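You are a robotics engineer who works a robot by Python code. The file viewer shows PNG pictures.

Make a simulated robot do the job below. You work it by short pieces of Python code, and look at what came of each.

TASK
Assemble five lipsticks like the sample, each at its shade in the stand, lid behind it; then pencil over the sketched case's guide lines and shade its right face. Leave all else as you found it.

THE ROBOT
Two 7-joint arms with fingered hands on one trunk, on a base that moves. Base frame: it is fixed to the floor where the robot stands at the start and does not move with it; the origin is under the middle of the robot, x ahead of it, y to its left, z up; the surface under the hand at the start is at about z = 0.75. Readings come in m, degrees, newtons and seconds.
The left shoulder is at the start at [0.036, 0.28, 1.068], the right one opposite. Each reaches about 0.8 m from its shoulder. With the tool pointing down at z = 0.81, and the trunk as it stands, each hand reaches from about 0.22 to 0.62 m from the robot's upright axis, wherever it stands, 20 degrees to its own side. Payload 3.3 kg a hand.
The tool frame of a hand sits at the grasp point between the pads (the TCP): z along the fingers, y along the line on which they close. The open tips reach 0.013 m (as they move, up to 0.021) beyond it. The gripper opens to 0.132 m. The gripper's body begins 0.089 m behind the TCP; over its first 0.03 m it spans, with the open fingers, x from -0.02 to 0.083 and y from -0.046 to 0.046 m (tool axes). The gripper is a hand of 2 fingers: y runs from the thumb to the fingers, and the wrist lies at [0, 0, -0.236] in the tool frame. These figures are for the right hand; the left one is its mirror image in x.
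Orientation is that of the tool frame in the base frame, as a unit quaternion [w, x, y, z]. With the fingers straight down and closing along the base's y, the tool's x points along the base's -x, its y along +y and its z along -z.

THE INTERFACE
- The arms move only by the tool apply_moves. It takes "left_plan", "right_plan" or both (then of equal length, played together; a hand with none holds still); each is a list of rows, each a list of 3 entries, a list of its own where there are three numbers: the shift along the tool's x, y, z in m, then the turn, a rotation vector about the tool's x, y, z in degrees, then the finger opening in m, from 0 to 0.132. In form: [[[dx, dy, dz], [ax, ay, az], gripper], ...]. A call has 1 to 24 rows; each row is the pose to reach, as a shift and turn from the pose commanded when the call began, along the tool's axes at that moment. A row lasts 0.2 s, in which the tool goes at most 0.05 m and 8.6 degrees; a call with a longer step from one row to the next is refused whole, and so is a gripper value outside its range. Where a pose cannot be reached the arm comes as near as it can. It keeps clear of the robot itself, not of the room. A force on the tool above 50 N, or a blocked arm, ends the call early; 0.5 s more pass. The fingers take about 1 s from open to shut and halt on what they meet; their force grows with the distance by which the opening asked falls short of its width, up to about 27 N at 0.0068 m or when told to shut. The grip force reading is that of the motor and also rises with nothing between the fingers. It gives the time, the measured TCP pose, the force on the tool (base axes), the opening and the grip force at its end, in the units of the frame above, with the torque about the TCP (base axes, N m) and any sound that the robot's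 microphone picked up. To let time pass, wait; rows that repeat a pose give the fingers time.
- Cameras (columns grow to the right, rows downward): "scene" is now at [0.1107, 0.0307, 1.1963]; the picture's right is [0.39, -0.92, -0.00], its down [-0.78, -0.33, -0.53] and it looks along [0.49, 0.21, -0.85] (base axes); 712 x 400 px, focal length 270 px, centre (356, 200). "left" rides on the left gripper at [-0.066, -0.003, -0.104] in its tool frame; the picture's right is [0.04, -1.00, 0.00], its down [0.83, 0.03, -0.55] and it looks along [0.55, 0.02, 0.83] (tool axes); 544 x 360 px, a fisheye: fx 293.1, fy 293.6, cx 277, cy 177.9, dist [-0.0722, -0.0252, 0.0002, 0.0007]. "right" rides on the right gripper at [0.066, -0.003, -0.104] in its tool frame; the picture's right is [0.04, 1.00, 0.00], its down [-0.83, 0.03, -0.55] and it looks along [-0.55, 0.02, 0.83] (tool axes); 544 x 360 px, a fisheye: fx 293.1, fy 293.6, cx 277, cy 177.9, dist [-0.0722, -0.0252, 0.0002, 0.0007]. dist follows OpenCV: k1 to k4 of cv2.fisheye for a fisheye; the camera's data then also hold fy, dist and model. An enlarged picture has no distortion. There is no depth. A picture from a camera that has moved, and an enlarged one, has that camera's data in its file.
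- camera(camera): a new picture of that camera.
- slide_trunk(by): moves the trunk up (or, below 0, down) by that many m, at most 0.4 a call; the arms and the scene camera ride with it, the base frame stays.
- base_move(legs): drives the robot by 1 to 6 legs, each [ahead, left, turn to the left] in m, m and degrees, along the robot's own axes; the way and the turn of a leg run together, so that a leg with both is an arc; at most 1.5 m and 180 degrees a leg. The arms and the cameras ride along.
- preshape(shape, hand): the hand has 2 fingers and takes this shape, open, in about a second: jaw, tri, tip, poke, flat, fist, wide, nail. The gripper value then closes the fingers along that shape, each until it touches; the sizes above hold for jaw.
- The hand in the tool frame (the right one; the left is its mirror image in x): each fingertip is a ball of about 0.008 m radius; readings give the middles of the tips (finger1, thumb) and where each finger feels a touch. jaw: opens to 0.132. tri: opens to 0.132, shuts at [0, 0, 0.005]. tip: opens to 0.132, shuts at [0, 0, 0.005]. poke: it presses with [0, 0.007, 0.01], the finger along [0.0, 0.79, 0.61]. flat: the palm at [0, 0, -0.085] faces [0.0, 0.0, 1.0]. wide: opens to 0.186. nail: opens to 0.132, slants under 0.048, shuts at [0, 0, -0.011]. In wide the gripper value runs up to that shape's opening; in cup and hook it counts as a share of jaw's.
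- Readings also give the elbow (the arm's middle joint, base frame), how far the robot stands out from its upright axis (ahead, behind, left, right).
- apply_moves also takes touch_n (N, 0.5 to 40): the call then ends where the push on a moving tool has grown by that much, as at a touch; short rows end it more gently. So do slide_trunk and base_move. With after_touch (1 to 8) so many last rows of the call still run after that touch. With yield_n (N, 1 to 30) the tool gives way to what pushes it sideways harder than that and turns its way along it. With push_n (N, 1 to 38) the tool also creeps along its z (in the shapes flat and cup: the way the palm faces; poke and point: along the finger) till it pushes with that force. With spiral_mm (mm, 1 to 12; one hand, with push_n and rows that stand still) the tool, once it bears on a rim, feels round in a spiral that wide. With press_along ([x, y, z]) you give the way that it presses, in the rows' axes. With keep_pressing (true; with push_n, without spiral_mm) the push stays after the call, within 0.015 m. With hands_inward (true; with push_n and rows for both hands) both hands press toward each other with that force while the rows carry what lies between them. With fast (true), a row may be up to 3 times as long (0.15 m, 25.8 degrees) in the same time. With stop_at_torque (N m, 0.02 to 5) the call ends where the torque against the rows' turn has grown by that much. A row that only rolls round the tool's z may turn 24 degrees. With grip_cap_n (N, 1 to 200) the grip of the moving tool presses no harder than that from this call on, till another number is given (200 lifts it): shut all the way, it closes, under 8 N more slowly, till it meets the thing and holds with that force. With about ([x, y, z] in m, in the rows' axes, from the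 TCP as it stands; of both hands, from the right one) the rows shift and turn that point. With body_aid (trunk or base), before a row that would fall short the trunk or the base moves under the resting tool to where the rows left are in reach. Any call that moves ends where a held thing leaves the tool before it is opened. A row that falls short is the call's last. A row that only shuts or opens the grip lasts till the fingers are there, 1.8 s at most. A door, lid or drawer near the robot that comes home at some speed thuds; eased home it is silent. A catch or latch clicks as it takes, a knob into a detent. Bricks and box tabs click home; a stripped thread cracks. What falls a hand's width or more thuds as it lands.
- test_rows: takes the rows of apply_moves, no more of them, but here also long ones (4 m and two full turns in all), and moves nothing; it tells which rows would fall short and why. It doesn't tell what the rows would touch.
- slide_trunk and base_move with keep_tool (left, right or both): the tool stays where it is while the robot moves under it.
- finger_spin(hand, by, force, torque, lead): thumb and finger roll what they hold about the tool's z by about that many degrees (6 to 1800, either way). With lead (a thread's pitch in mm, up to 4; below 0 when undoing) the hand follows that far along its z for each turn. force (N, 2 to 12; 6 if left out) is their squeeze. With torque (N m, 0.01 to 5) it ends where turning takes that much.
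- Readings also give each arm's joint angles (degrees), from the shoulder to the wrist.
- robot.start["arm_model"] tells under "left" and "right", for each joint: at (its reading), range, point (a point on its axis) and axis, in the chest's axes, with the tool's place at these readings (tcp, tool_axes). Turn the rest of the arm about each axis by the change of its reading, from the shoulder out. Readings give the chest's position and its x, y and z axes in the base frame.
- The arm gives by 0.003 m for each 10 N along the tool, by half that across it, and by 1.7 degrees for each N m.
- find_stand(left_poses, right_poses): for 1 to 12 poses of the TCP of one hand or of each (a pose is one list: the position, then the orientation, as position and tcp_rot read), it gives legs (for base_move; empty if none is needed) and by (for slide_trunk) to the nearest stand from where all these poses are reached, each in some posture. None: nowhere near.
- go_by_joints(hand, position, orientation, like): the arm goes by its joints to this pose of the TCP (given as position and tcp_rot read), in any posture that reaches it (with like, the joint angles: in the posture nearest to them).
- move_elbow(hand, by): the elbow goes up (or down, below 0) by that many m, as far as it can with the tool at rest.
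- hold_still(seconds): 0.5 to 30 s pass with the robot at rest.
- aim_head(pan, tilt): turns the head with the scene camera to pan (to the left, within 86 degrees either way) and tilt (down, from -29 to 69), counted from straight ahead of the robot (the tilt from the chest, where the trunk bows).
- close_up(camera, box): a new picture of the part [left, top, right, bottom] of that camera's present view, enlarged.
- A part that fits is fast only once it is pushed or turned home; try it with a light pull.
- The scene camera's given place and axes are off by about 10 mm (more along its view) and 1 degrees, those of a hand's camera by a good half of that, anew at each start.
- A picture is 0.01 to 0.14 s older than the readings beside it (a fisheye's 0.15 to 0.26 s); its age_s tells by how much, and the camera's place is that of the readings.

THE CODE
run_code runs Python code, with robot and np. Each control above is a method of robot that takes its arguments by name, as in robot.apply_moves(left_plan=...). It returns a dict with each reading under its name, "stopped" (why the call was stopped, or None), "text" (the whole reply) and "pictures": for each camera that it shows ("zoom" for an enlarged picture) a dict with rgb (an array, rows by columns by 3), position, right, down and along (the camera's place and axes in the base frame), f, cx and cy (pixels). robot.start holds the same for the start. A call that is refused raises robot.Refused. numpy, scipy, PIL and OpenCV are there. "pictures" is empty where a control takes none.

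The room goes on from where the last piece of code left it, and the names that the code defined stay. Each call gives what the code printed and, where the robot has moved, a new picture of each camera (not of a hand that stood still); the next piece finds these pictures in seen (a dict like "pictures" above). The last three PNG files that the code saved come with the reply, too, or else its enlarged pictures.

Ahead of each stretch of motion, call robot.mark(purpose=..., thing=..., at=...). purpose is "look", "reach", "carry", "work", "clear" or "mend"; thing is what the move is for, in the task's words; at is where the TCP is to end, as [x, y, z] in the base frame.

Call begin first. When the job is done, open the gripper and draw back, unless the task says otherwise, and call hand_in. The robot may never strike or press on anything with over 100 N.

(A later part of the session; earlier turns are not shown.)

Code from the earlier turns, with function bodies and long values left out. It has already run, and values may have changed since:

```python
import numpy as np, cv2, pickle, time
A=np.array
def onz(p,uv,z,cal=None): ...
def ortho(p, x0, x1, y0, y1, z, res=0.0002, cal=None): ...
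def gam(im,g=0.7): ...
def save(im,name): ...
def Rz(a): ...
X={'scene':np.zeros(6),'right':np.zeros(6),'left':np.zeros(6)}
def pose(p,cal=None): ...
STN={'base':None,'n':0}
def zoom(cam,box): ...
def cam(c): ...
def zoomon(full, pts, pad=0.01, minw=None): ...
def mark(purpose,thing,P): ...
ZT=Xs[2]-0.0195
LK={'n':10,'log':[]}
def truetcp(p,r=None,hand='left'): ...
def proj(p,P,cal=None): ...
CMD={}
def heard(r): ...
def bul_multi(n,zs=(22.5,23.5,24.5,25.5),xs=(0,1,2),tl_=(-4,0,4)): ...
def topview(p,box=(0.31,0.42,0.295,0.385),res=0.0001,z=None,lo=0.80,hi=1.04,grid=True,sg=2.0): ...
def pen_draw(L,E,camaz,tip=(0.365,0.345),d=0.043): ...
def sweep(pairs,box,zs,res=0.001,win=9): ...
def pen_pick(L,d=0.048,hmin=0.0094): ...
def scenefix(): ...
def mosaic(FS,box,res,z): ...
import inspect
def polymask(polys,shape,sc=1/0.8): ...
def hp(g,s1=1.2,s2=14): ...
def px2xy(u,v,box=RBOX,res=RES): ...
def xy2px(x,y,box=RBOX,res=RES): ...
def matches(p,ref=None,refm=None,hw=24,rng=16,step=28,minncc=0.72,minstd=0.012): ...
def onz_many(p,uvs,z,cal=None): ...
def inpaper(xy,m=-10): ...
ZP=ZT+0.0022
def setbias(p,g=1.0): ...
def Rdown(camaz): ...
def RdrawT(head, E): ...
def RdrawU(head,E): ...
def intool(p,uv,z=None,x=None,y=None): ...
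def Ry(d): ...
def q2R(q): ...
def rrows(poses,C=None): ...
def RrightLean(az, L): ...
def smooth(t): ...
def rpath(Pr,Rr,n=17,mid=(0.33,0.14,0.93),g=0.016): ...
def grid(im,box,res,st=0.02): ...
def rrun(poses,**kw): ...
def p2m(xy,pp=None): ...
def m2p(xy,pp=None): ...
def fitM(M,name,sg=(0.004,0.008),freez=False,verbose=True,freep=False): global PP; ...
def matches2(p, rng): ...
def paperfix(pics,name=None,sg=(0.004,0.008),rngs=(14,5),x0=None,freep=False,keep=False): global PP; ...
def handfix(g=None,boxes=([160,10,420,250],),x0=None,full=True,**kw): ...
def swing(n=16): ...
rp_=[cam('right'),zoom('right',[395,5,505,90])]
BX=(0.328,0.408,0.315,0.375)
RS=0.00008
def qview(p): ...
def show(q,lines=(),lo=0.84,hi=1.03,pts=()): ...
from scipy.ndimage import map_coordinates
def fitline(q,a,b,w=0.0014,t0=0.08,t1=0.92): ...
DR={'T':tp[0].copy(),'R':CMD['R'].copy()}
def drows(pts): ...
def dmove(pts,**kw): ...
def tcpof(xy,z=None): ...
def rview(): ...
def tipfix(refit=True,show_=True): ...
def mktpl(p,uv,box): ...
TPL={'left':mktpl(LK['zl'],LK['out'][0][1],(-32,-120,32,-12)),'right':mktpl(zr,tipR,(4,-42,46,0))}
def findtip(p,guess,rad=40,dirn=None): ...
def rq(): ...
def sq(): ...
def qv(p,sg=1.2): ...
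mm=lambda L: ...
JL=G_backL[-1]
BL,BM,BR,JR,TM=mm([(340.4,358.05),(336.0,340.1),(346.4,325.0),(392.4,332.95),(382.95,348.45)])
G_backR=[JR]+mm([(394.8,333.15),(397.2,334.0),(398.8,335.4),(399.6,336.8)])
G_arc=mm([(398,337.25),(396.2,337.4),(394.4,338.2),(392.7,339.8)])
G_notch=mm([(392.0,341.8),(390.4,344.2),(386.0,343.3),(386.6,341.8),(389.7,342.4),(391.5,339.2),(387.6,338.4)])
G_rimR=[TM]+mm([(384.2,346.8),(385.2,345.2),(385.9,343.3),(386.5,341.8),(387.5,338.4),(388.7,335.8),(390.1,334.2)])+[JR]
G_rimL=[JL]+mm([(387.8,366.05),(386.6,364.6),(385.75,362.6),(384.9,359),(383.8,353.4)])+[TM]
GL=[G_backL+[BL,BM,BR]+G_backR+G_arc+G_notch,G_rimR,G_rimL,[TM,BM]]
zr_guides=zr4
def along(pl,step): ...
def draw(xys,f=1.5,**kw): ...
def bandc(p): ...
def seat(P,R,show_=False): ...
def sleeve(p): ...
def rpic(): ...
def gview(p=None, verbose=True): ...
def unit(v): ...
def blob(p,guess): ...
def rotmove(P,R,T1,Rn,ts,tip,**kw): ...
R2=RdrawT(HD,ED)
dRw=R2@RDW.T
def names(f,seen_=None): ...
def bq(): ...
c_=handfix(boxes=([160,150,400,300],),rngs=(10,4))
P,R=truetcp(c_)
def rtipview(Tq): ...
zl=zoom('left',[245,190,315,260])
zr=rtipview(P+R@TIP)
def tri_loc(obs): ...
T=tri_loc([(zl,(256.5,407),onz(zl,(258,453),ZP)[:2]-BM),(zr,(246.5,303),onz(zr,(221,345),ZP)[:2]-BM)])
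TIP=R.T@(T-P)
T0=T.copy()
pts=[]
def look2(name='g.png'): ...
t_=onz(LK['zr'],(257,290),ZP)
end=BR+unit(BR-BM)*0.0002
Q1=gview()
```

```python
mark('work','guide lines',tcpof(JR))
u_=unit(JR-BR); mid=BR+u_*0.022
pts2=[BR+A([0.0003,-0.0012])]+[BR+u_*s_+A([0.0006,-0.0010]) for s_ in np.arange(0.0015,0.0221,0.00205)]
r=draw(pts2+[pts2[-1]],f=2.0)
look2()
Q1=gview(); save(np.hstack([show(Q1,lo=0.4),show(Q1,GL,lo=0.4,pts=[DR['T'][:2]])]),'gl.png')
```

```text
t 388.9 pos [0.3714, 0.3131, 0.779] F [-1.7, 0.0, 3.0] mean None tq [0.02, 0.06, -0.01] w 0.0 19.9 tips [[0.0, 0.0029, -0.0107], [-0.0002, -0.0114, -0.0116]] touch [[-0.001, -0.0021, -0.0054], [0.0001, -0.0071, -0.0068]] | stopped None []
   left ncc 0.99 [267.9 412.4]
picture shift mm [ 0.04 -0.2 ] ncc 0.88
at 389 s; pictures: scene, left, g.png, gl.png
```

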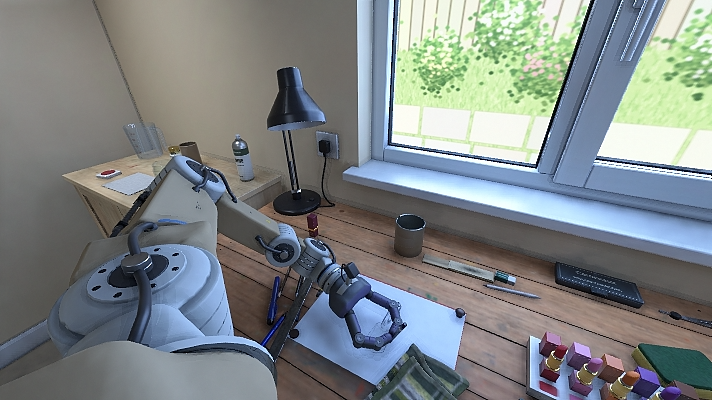

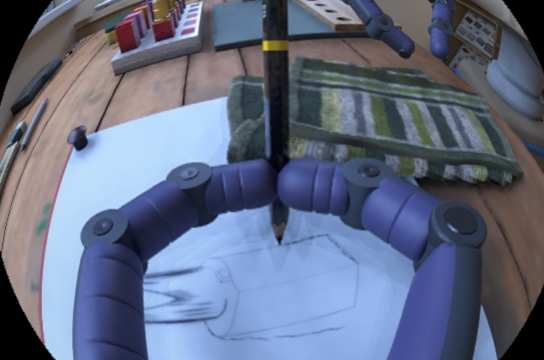

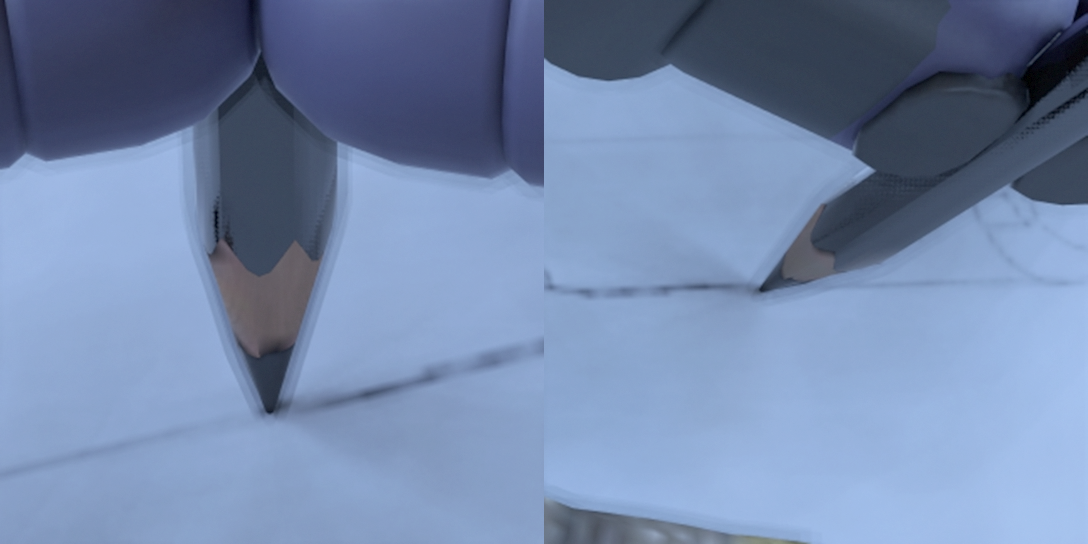

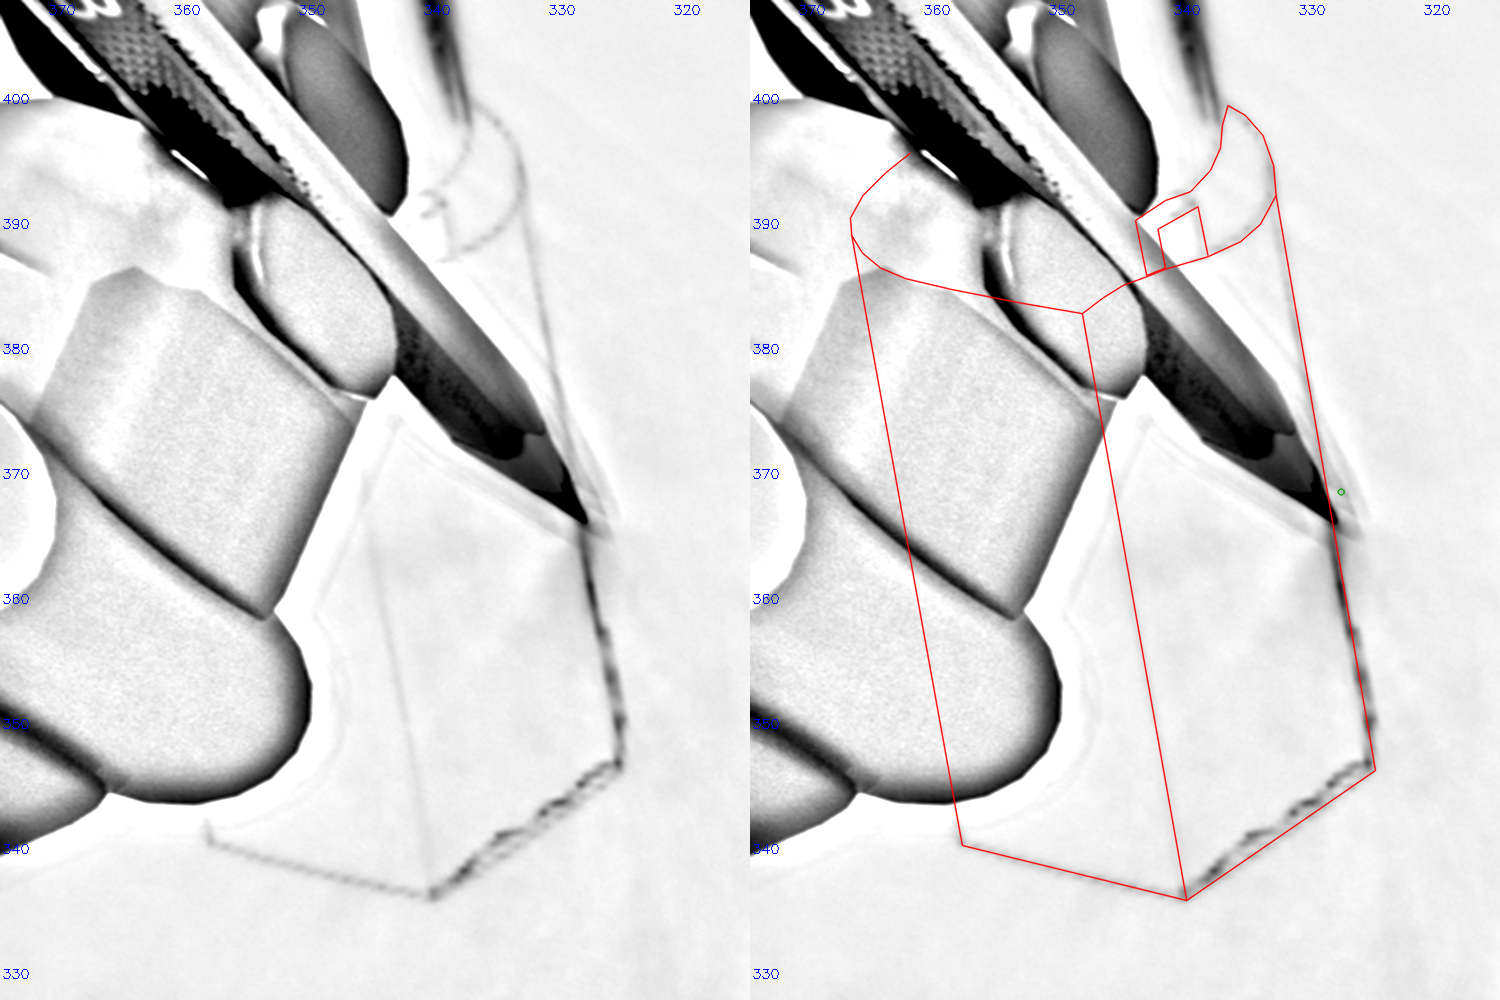

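```python
KK=A([0.0015,0.0012]); D0=A([0.0,0.00055])
def stroke(pl,step=0.0022,corner=50,first_dir=None,endwait=1):
    # rows for the hand, led ahead of the tip by the give of arm and pinch; a row's wait at sharp corners
    pl=[A(p) for p in pl]; parts=[[pl[0]]]
    for i in range(1,len(pl)):
        parts[-1].append(pl[i])
        if i<len(pl)-1 and np.degrees(np.arccos(np.clip(unit(pl[i]-pl[i-1])@unit(pl[i+1]-pl[i]),-1,1)))>corner: parts.append([pl[i]])
    out=[]
    for k,part in enumerate(parts):
        q=[part[0]]+along(part,step)
        if k>0 or (first_dir is not None and unit(q[1]-q[0])@unit(first_dir)<0.6): out.append(q[0]+0.7*KK*unit(q[1]-q[0])+0.3*KK*unit(pd if k>0 else first_dir)-D0)
        for i in range(1,len(q)):
            d=unit(q[min(i+1,len(q)-1)]-q[i-1]); out.append(q[i]+KK*d-D0)
        pd=q[-1]-q[-2]
    LK['dir']=unit(pd)
    return out+[out[-1]]*endwait
def gview2(name='gl.png',pts=()):
    Q=gview(verbose=False); save(np.hstack([show(Q,lo=0.4),show(Q,GL,lo=0.4,pts=pts)]),name); return Q
src=inspect.getsource(gview).replace('<0.8:','<0.96:'); exec(src); LK['sh']=np.zeros(2)
here=BR+u_*0.0205
rows_=stroke([here]+G_backR+G_arc,0.0023); print(len(rows_))
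r=draw(rows_,f=2.2)
look2(); Q1=gview2(pts=[DR['T'][:2]])
```

```text
22
t 393.5 pos [0.3956, 0.3249, 0.7815] F [0.5, -2.0, 4.3] mean None tq [-0.03, -0.01, 0.02] w 0.0 19.5 tips [[0.0, 0.0029, -0.0107], [-0.0005, -0.0114, -0.0103]] touch [[0.0016, -0.002, -0.0043], [-0.0003, -0.0069, -0.0065]] | stopped None []
   left ncc 0.99 [262.3 412.4]
at 394 s; pictures: scene, left, g.png, gl.png
```

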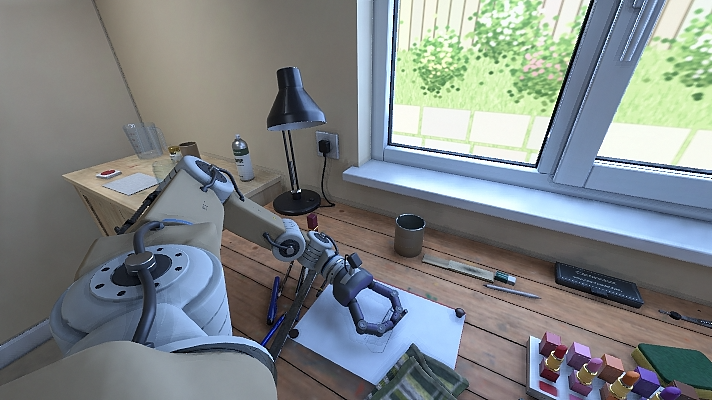

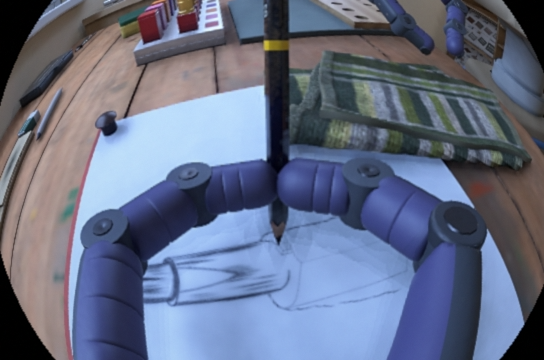

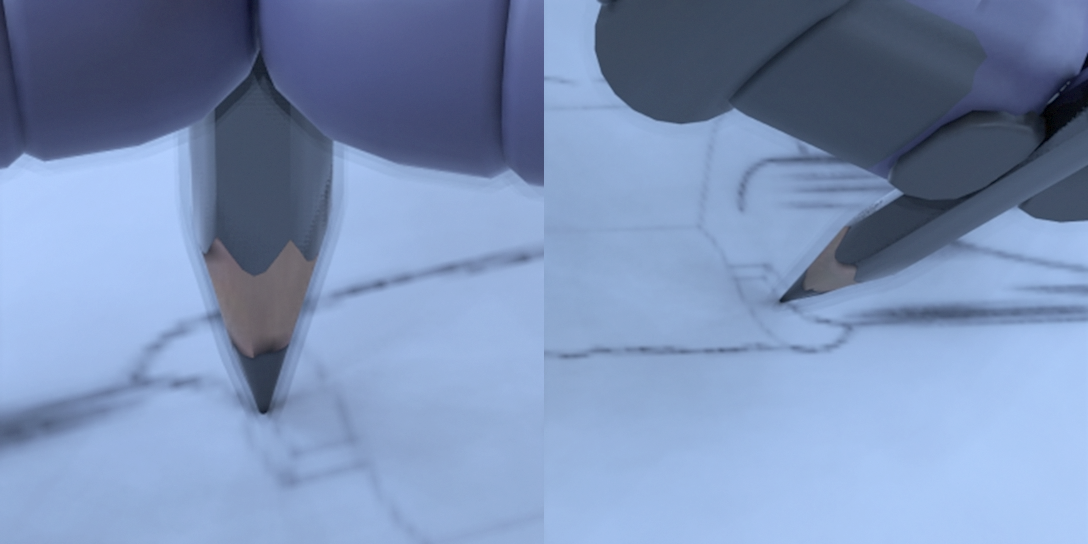

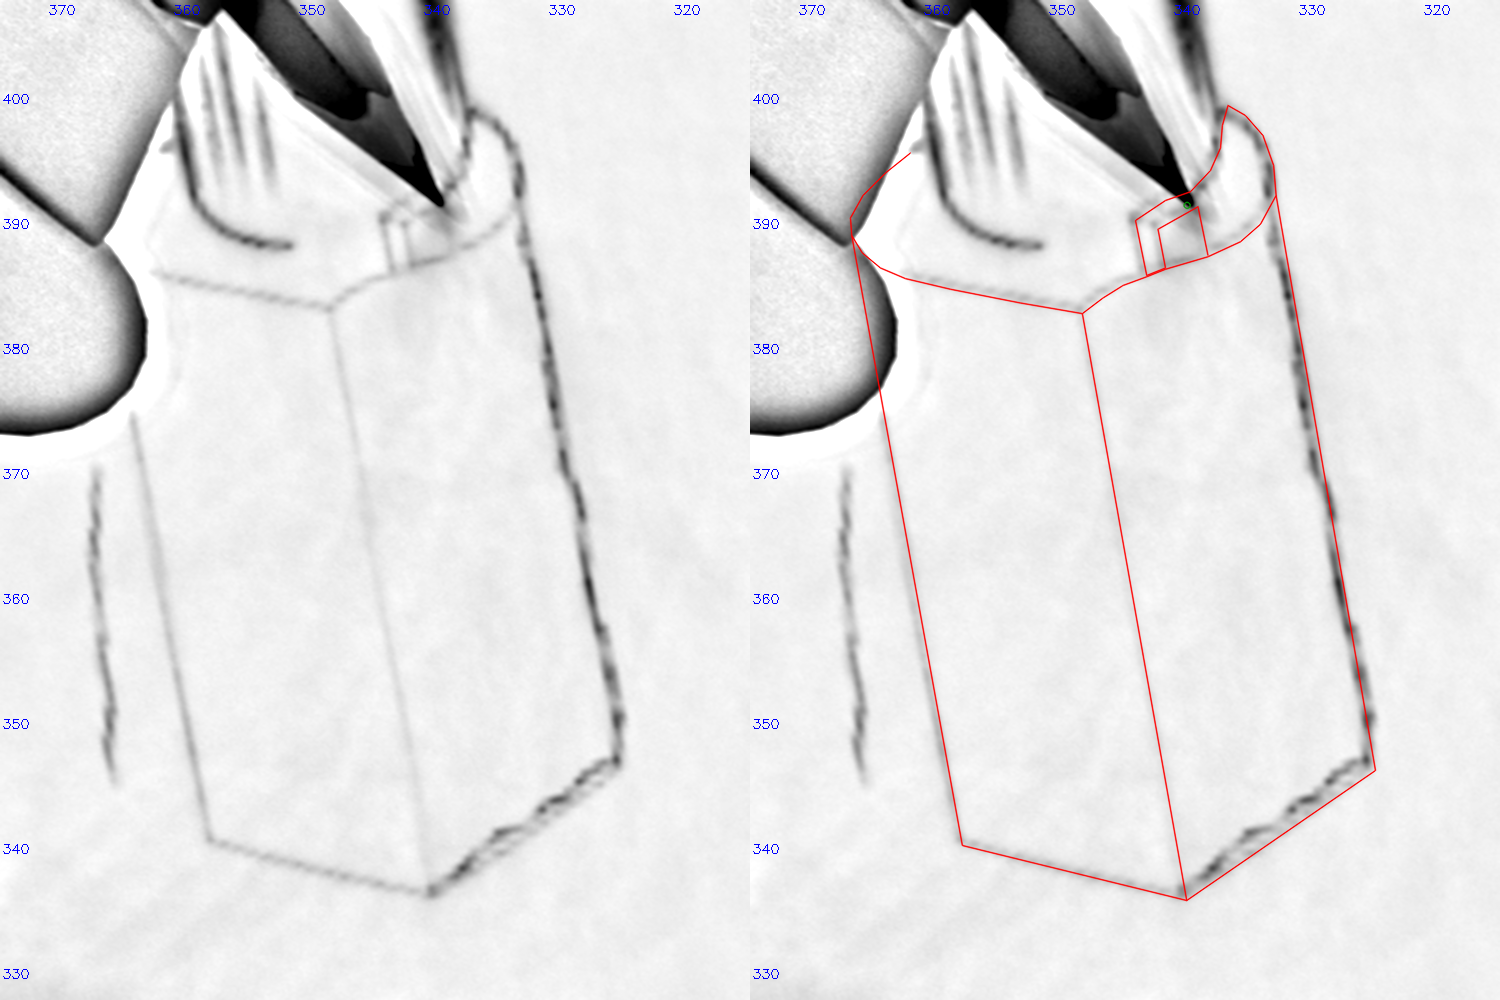

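```python
APT=[(0.392,0.3575),(0.408,0.351),(0.406,0.339),(0.3415,0.3565),(0.383,0.350),(0.420,0.342),(0.420,0.361),(0.438,0.356),(0.340,0.3405),(0.348,0.3265),(0.397,0.335)]
def pshift(p,ref):
    out=[]
    for x,y in APT:
        a=hp(ortho(ref[0],x-0.004+ref[1][0],x+0.004+ref[1][0],y-0.004+ref[1][1],y+0.004+ref[1][1],ZP,0.00008).astype(np.float32).mean(2),1.5,25)[:100,:100]
        b=hp(ortho(p,x-0.006,x+0.006,y-0.006,y+0.006,ZP,0.00008).astype(np.float32).mean(2),1.5,25)
        if a.std()<0.004 or a.std()>0.25: continue
        r=cv2.matchTemplate(b,a,cv2.TM_CCOEFF_NORMED); j,i=np.unravel_index(np.argmax(r),r.shape)
        if r[j,i]>0.9: out.append([0.002-j*0.00008,0.002-i*0.00008])
    return A(out)
def gview(p=None,verbose=True):
    p=rpic() if p is None else p; o_=pshift(p,(zr_guides,(0,0)))
    sh=np.median(o_,0) if len(o_)>=2 else LK['sh']; LK['sh']=sh; LK['gp']=p
    print('picture shift mm',(sh*1000).round(2),len(o_))
    im=ortho(p,BX[0]+sh[0],BX[1]+sh[0],BX[2]+sh[1],BX[3]+sh[1],ZP,RS).astype(np.float32).mean(2)[:1000,:750]
    sm=cv2.resize(im,None,fx=0.125,fy=0.125,interpolation=cv2.INTER_AREA); bg=cv2.GaussianBlur(cv2.morphologyEx(sm,cv2.MORPH_CLOSE,np.ones((LK.get('k',9),)*2,np.uint8)),(0,0),2)
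    return cv2.GaussianBlur(im,(0,0),0.8)/cv2.resize(bg,(im.shape[1],im.shape[0]))
print((pshift(LK['gp'],(zr_guides,(0,0)))*1000).round(2))
KK=A([0.0010,0.0011]); D0=A([-0.0007,0.0002])
rows_=stroke([A([0.3913,0.3394]),A([0.3926,0.3402])]+G_notch+G_rimR[6:],0.0025,first_dir=LK['dir'],endwait=0); print(len(rows_))
```

```text
[[0.48 0.32]
 [0.4  0.32]]
24
at 394 s; pictures: none, as the robot has not moved
```

```python
mark('work','guide lines',tcpof(JR))
r=draw(rows_,f=2.0)
look2(); Q1=gview2(pts=[DR['T'][:2]])
rp2=[cam('right'),zoom('right',[395,5,505,90])]; nq=paperfix(rp2,rngs=(6,),x0=X[LK['apr']],freep=True)
```

```text
t 398.6 pos [0.3978, 0.3185, 0.7809] F [0.4, 0.8, 1.6] mean None tq [0.06, 0.01, 0.02] w 0.0 20.0 tips [[0.0, 0.0029, -0.0107], [-0.0005, -0.0114, -0.0103]] touch [[0.0, -0.0017, -0.0036], [0.0, -0.007, -0.0054]] | stopped None []
   left ncc 0.98 [270.5 418.6]
picture shift mm [0. 0.] 0
ap122 92 on paper 31 adj mm [ 2.09 -2.86  0.61] deg [ 0.18  0.55 -0.33] med 0.66 paper [-2.29  2.29] -0.65 sketch px [0.66 0.86]
at 399 s; pictures: scene, left, g.png, gl.png
```

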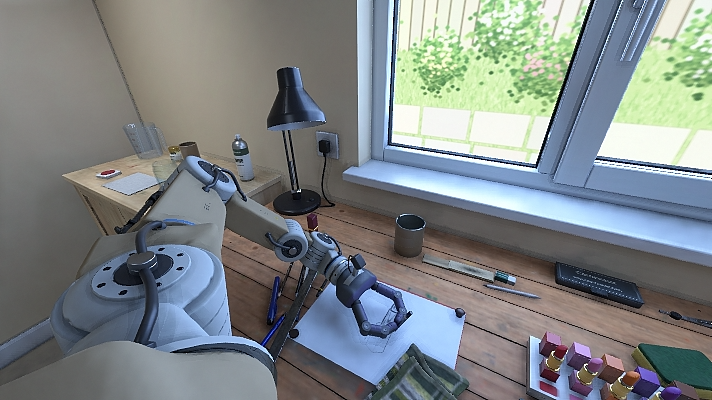

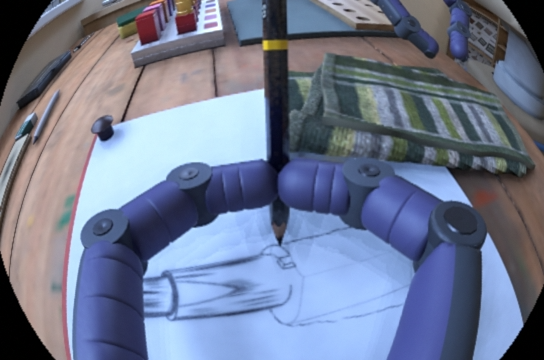

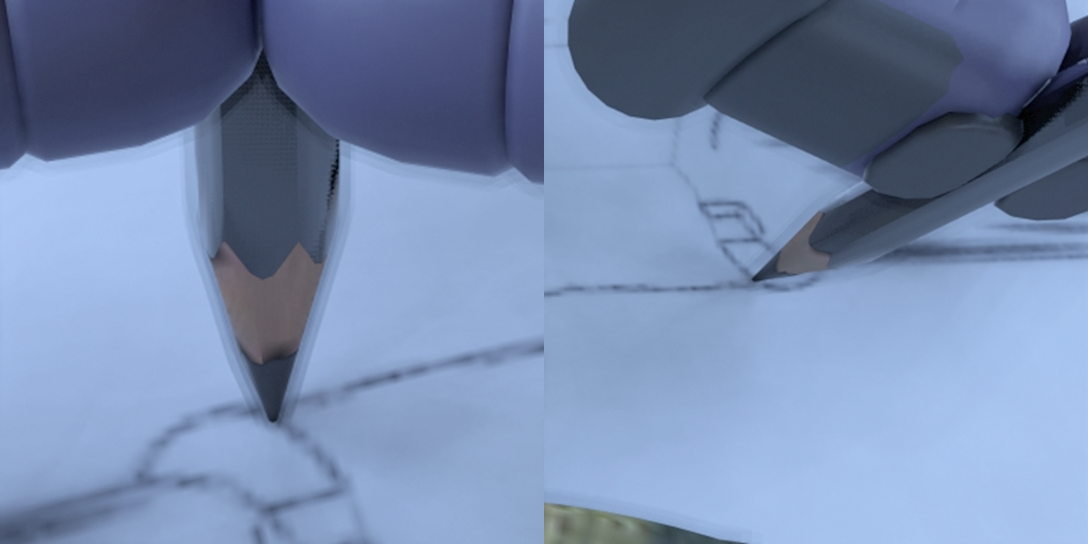

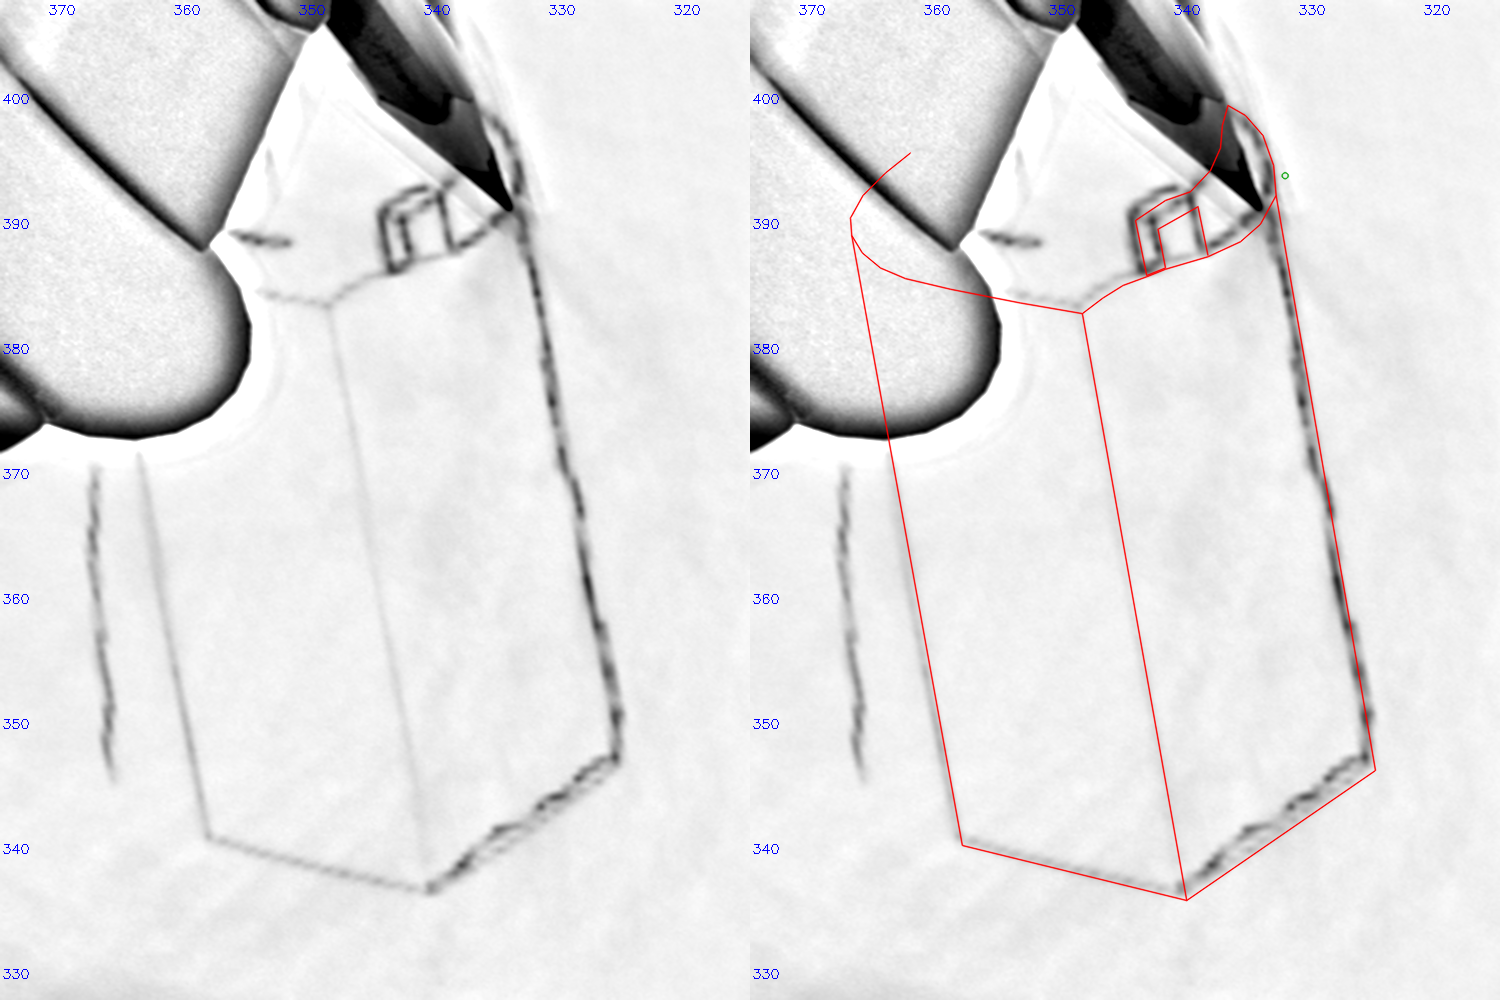

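```python
sp=[zoom('scene',b_) for b_ in ([280,255,400,322],[380,255,500,322],[280,315,400,382],[400,300,520,367])]
ns=paperfix(sp,sg=(0.003,0.006),rngs=(8,4),freep=True,x0=X[LK['asp']])
# paper edge against the table in the right camera, then and now
a=rp_[0]; b=cam('right'); b['adj']=LK['apr']
def sh2(pa,pb,x,y,z,w=0.012):
    f=lambda p,m:hp(ortho(p,x-w-m,x+w+m,y-w-m,y+w+m,z,0.0002).astype(np.float32).mean(2),1.5,25)
    r=cv2.matchTemplate(f(pb,0.003),f(pa,0),cv2.TM_CCOEFF_NORMED); r=cv2.resize(r,None,fx=4,fy=4,interpolation=cv2.INTER_CUBIC); j,i=np.unravel_index(np.argmax(r),r.shape)
    return round(3-(j-1.5)*0.05,2),round(3-(i-1.5)*0.05,2),round(float(r[j,i]),2)
print('red blot (table)',sh2(a,b,0.272,0.318,ZT),'cloth',sh2(a,b,0.30,0.26,ZT+0.008),'cloth',sh2(a,b,0.37,0.27,ZT+0.008),'BL',sh2(a,b,0.338,0.352,ZP,0.008))
print(A(b['position'])-A(a['position']))
```

```text
ap123 322 on paper 20 adj mm [-1.24 -0.63 -0.72] deg [-0.13 -0.11 -0.08] med 0.37 paper [-2.35  1.64] -0.06 sketch px [0.08 0.64]
red blot (table) (np.float64(0.22), np.float64(0.27), 0.97) cloth (np.float64(0.07), np.float64(0.32), 0.94) cloth (np.float64(0.12), np.float64(0.47), 0.98) BL (np.float64(-0.08), np.float64(-0.28), 0.37)
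[0.0001 0.     0.    ]
at 399 s; pictures: 1867_zoom.png, 1868_zoom.png, 1869_zoom.png
```

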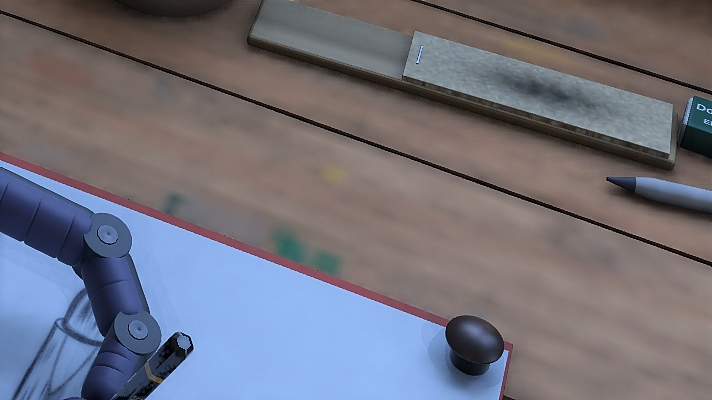

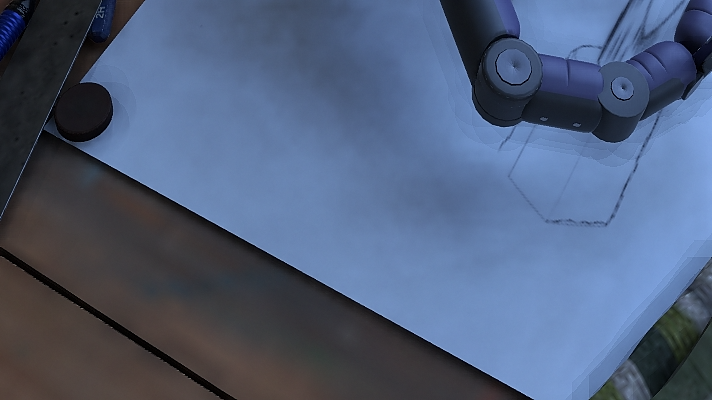

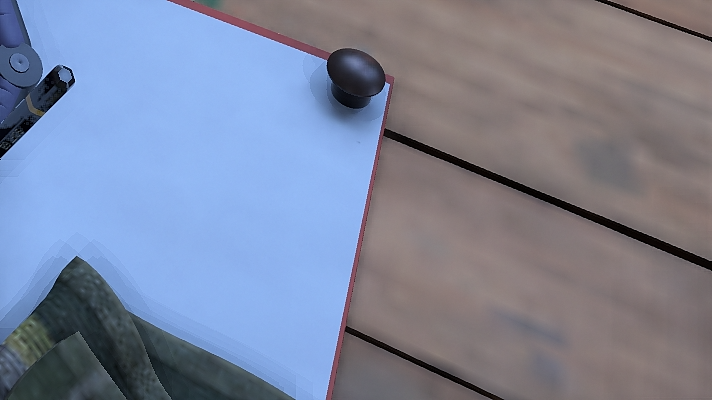

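```python
def pshift(p,ref=None):
    # untouched guide lines give the view's shift: slide each over the picture, take the darkest place
    im=ortho(p,*BX,ZP,RS).astype(np.float32).mean(2); q=hp(im,1.2,12); pts_=[]
    for pl in LK['anch']: pts_+=along(pl,0.0002)
    pts_=A(pts_); best=None
    for dx in np.arange(-0.0016,0.0016,0.00005):
        for dy in np.arange(-0.0016,0.0016,0.00005):
            v=np.clip(map_coordinates(q,[(BX[1]-pts_[:,0]-dx)/RS,(BX[3]-pts_[:,1]-dy)/RS],order=1),-0.15,0.05).mean()
            if best is None or v<best[0]: best=(v,dx,dy)
    return A([best[1:]]*2)
LK['anch']=[[BL+unit(JL-BL)*0.02,BL,BM+unit(BL-BM)*0.002],[BM+unit(TM-BM)*0.003,TM]]
print(pshift(zr_guides)[0]*1000)
look2(); Q1=gview2(pts=[DR['T'][:2]])
```

```text
[-0.15 -0.  ]
   left ncc 0.98 [270.5 418.6]
picture shift mm [0.45 0.35] 2
at 399 s; pictures: g.png, gl.png
```

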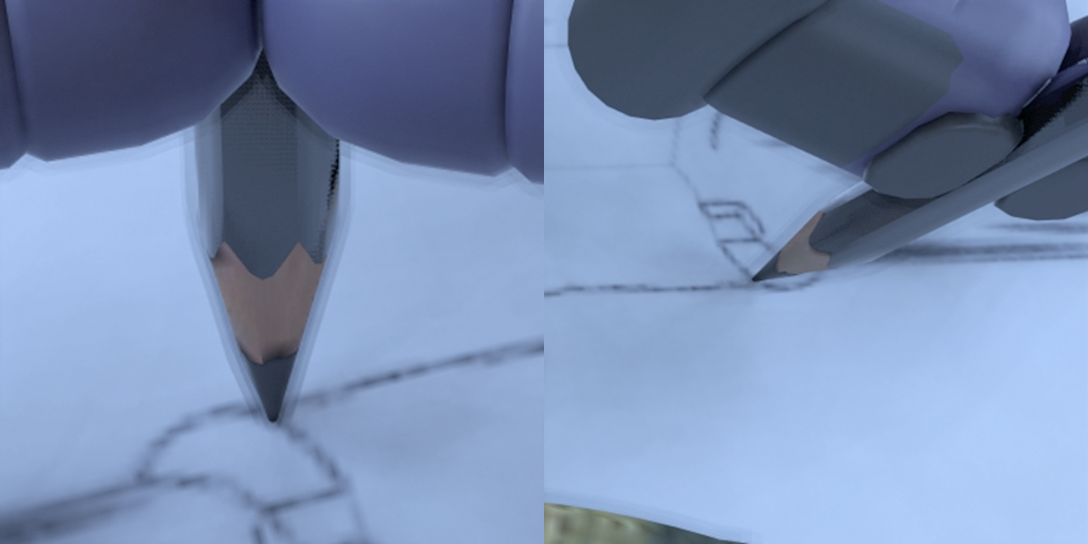

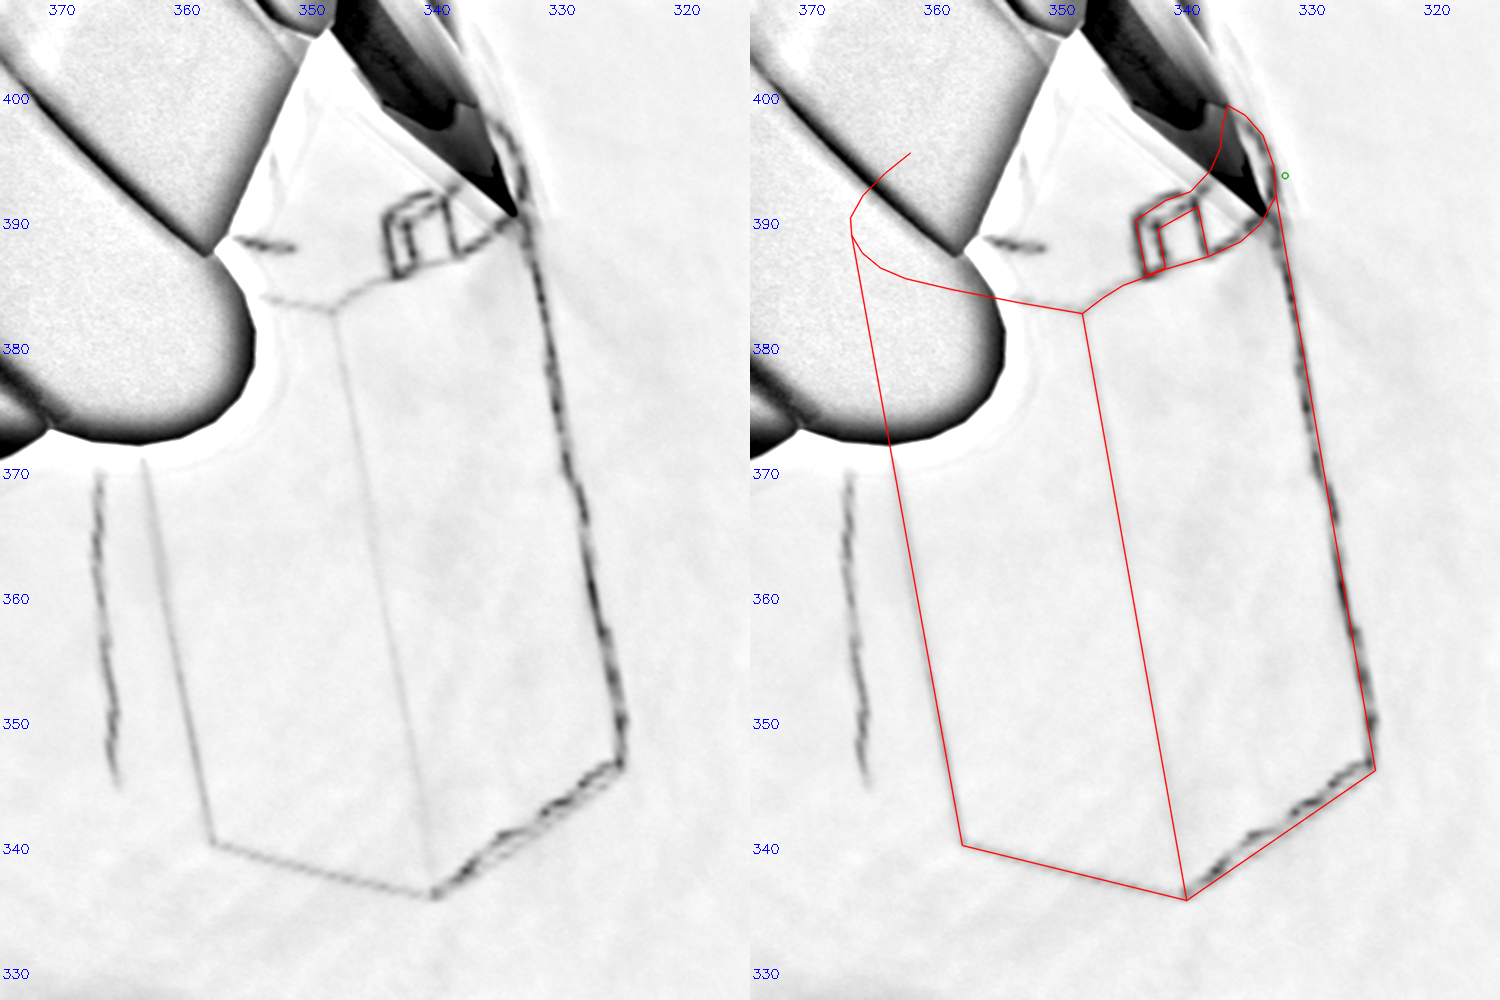

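```python
D0=A([-0.0004,0.0003])
rows_=stroke(G_rimR[::-1]+G_rimL[::-1][1:],0.0021,corner=40,first_dir=LK['dir'],endwait=2); print(len(rows_))
mark('work','guide lines',tcpof(JL))
r=draw(rows_,f=2.0)
look2(); Q1=gview2(pts=[DR['T'][:2]])
```

```text
23
t 403.6 pos [0.3944, 0.3523, 0.7799] F [-1.0, 0.0, 1.5] mean [-0.67, -0.47, 2.16] tq [0.01, 0.01, -0.04] w 0.0 20.4 tips [[0.0, 0.0029, -0.0107], [-0.0005, -0.0114, -0.0103]] touch [[-0.0006, -0.0023, -0.0045], [0.0006, -0.0073, -0.0066]] | stopped None []
   left ncc 0.98 [272.4 412.8]
picture shift mm [0.45 0.75] 2
at 404 s; pictures: scene, left, g.png, gl.png
```

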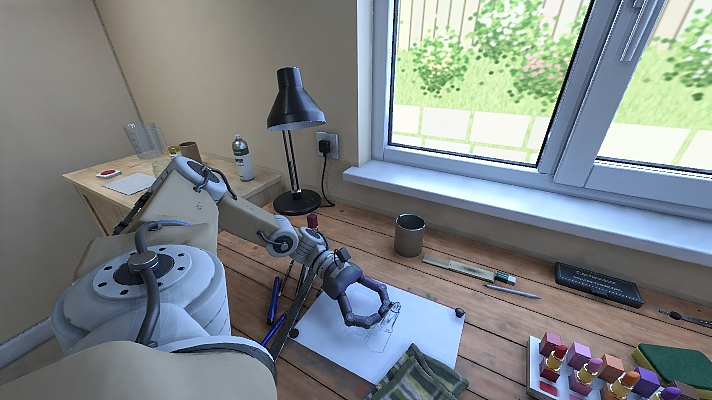

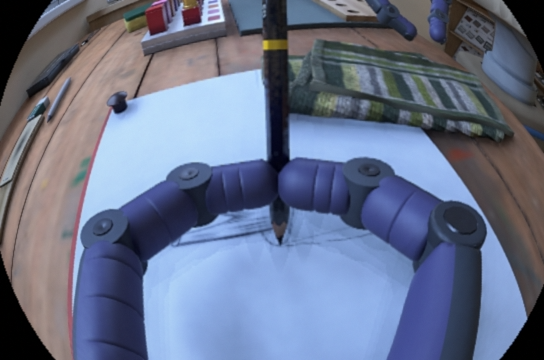

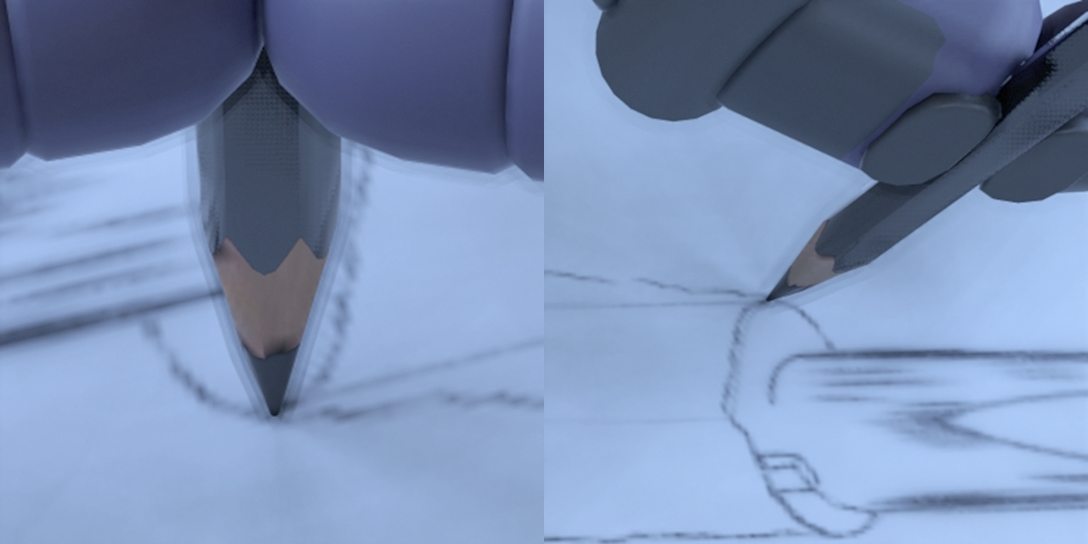

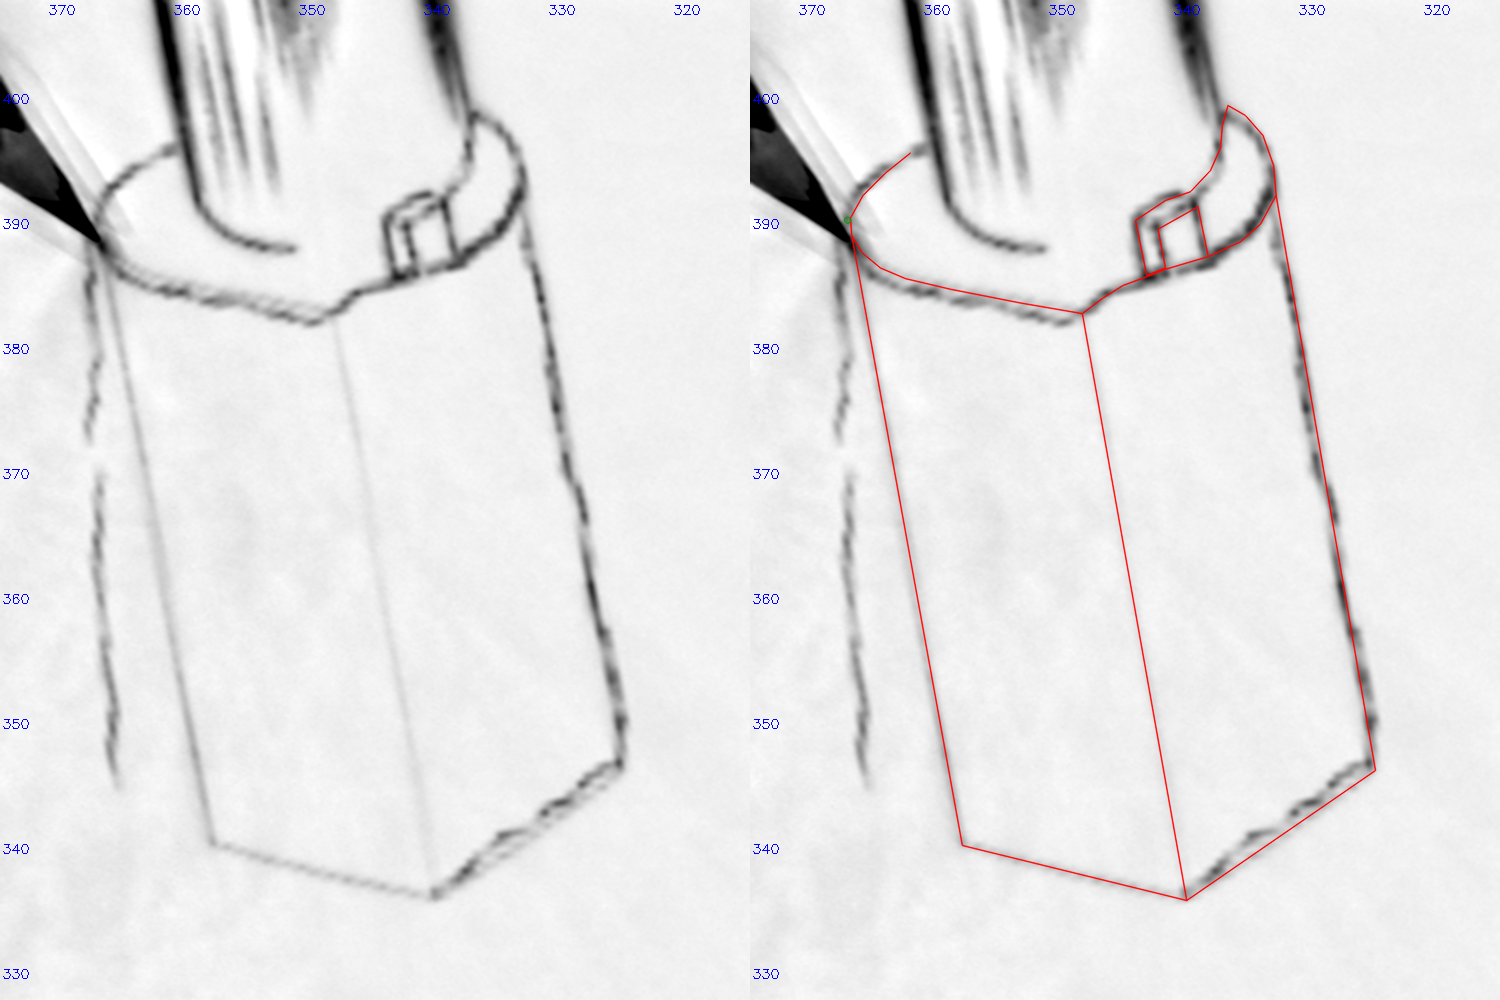

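```python
D0=A([-0.0010,0.0003])
rows_=stroke([JL+unit(BL-JL)*0.001,BL],0.00235,first_dir=LK['dir'],endwait=2); print(len(rows_))
mark('work','guide lines',tcpof(BL))
r=draw(rows_,f=2.3)
LK['anch']=[[BL+unit(BM-BL)*0.004,BM+unit(BL-BM)*0.002],[BM+unit(TM-BM)*0.003,TM-unit(TM-BM)*0.003]]
look2(); Q1=gview2(pts=[DR['T'][:2]])
```

```text
24
t 408.6 pos [0.3443, 0.3433, 0.7788] F [2.0, -0.7, 2.7] mean [1.18, -0.04, 2.98] tq [0.05, -0.02, 0.0] w 0.0 20.3 tips [[0.0, 0.0029, -0.0107], [-0.0005, -0.0114, -0.0103]] touch [[0.001, -0.0021, -0.0053], [-0.001, -0.0068, -0.0064]] | stopped None []
   left ncc 0.98 [249.1 422.6]
picture shift mm [-0.15  0.8 ] 2
at 409 s; pictures: scene, left, g.png, gl.png
```

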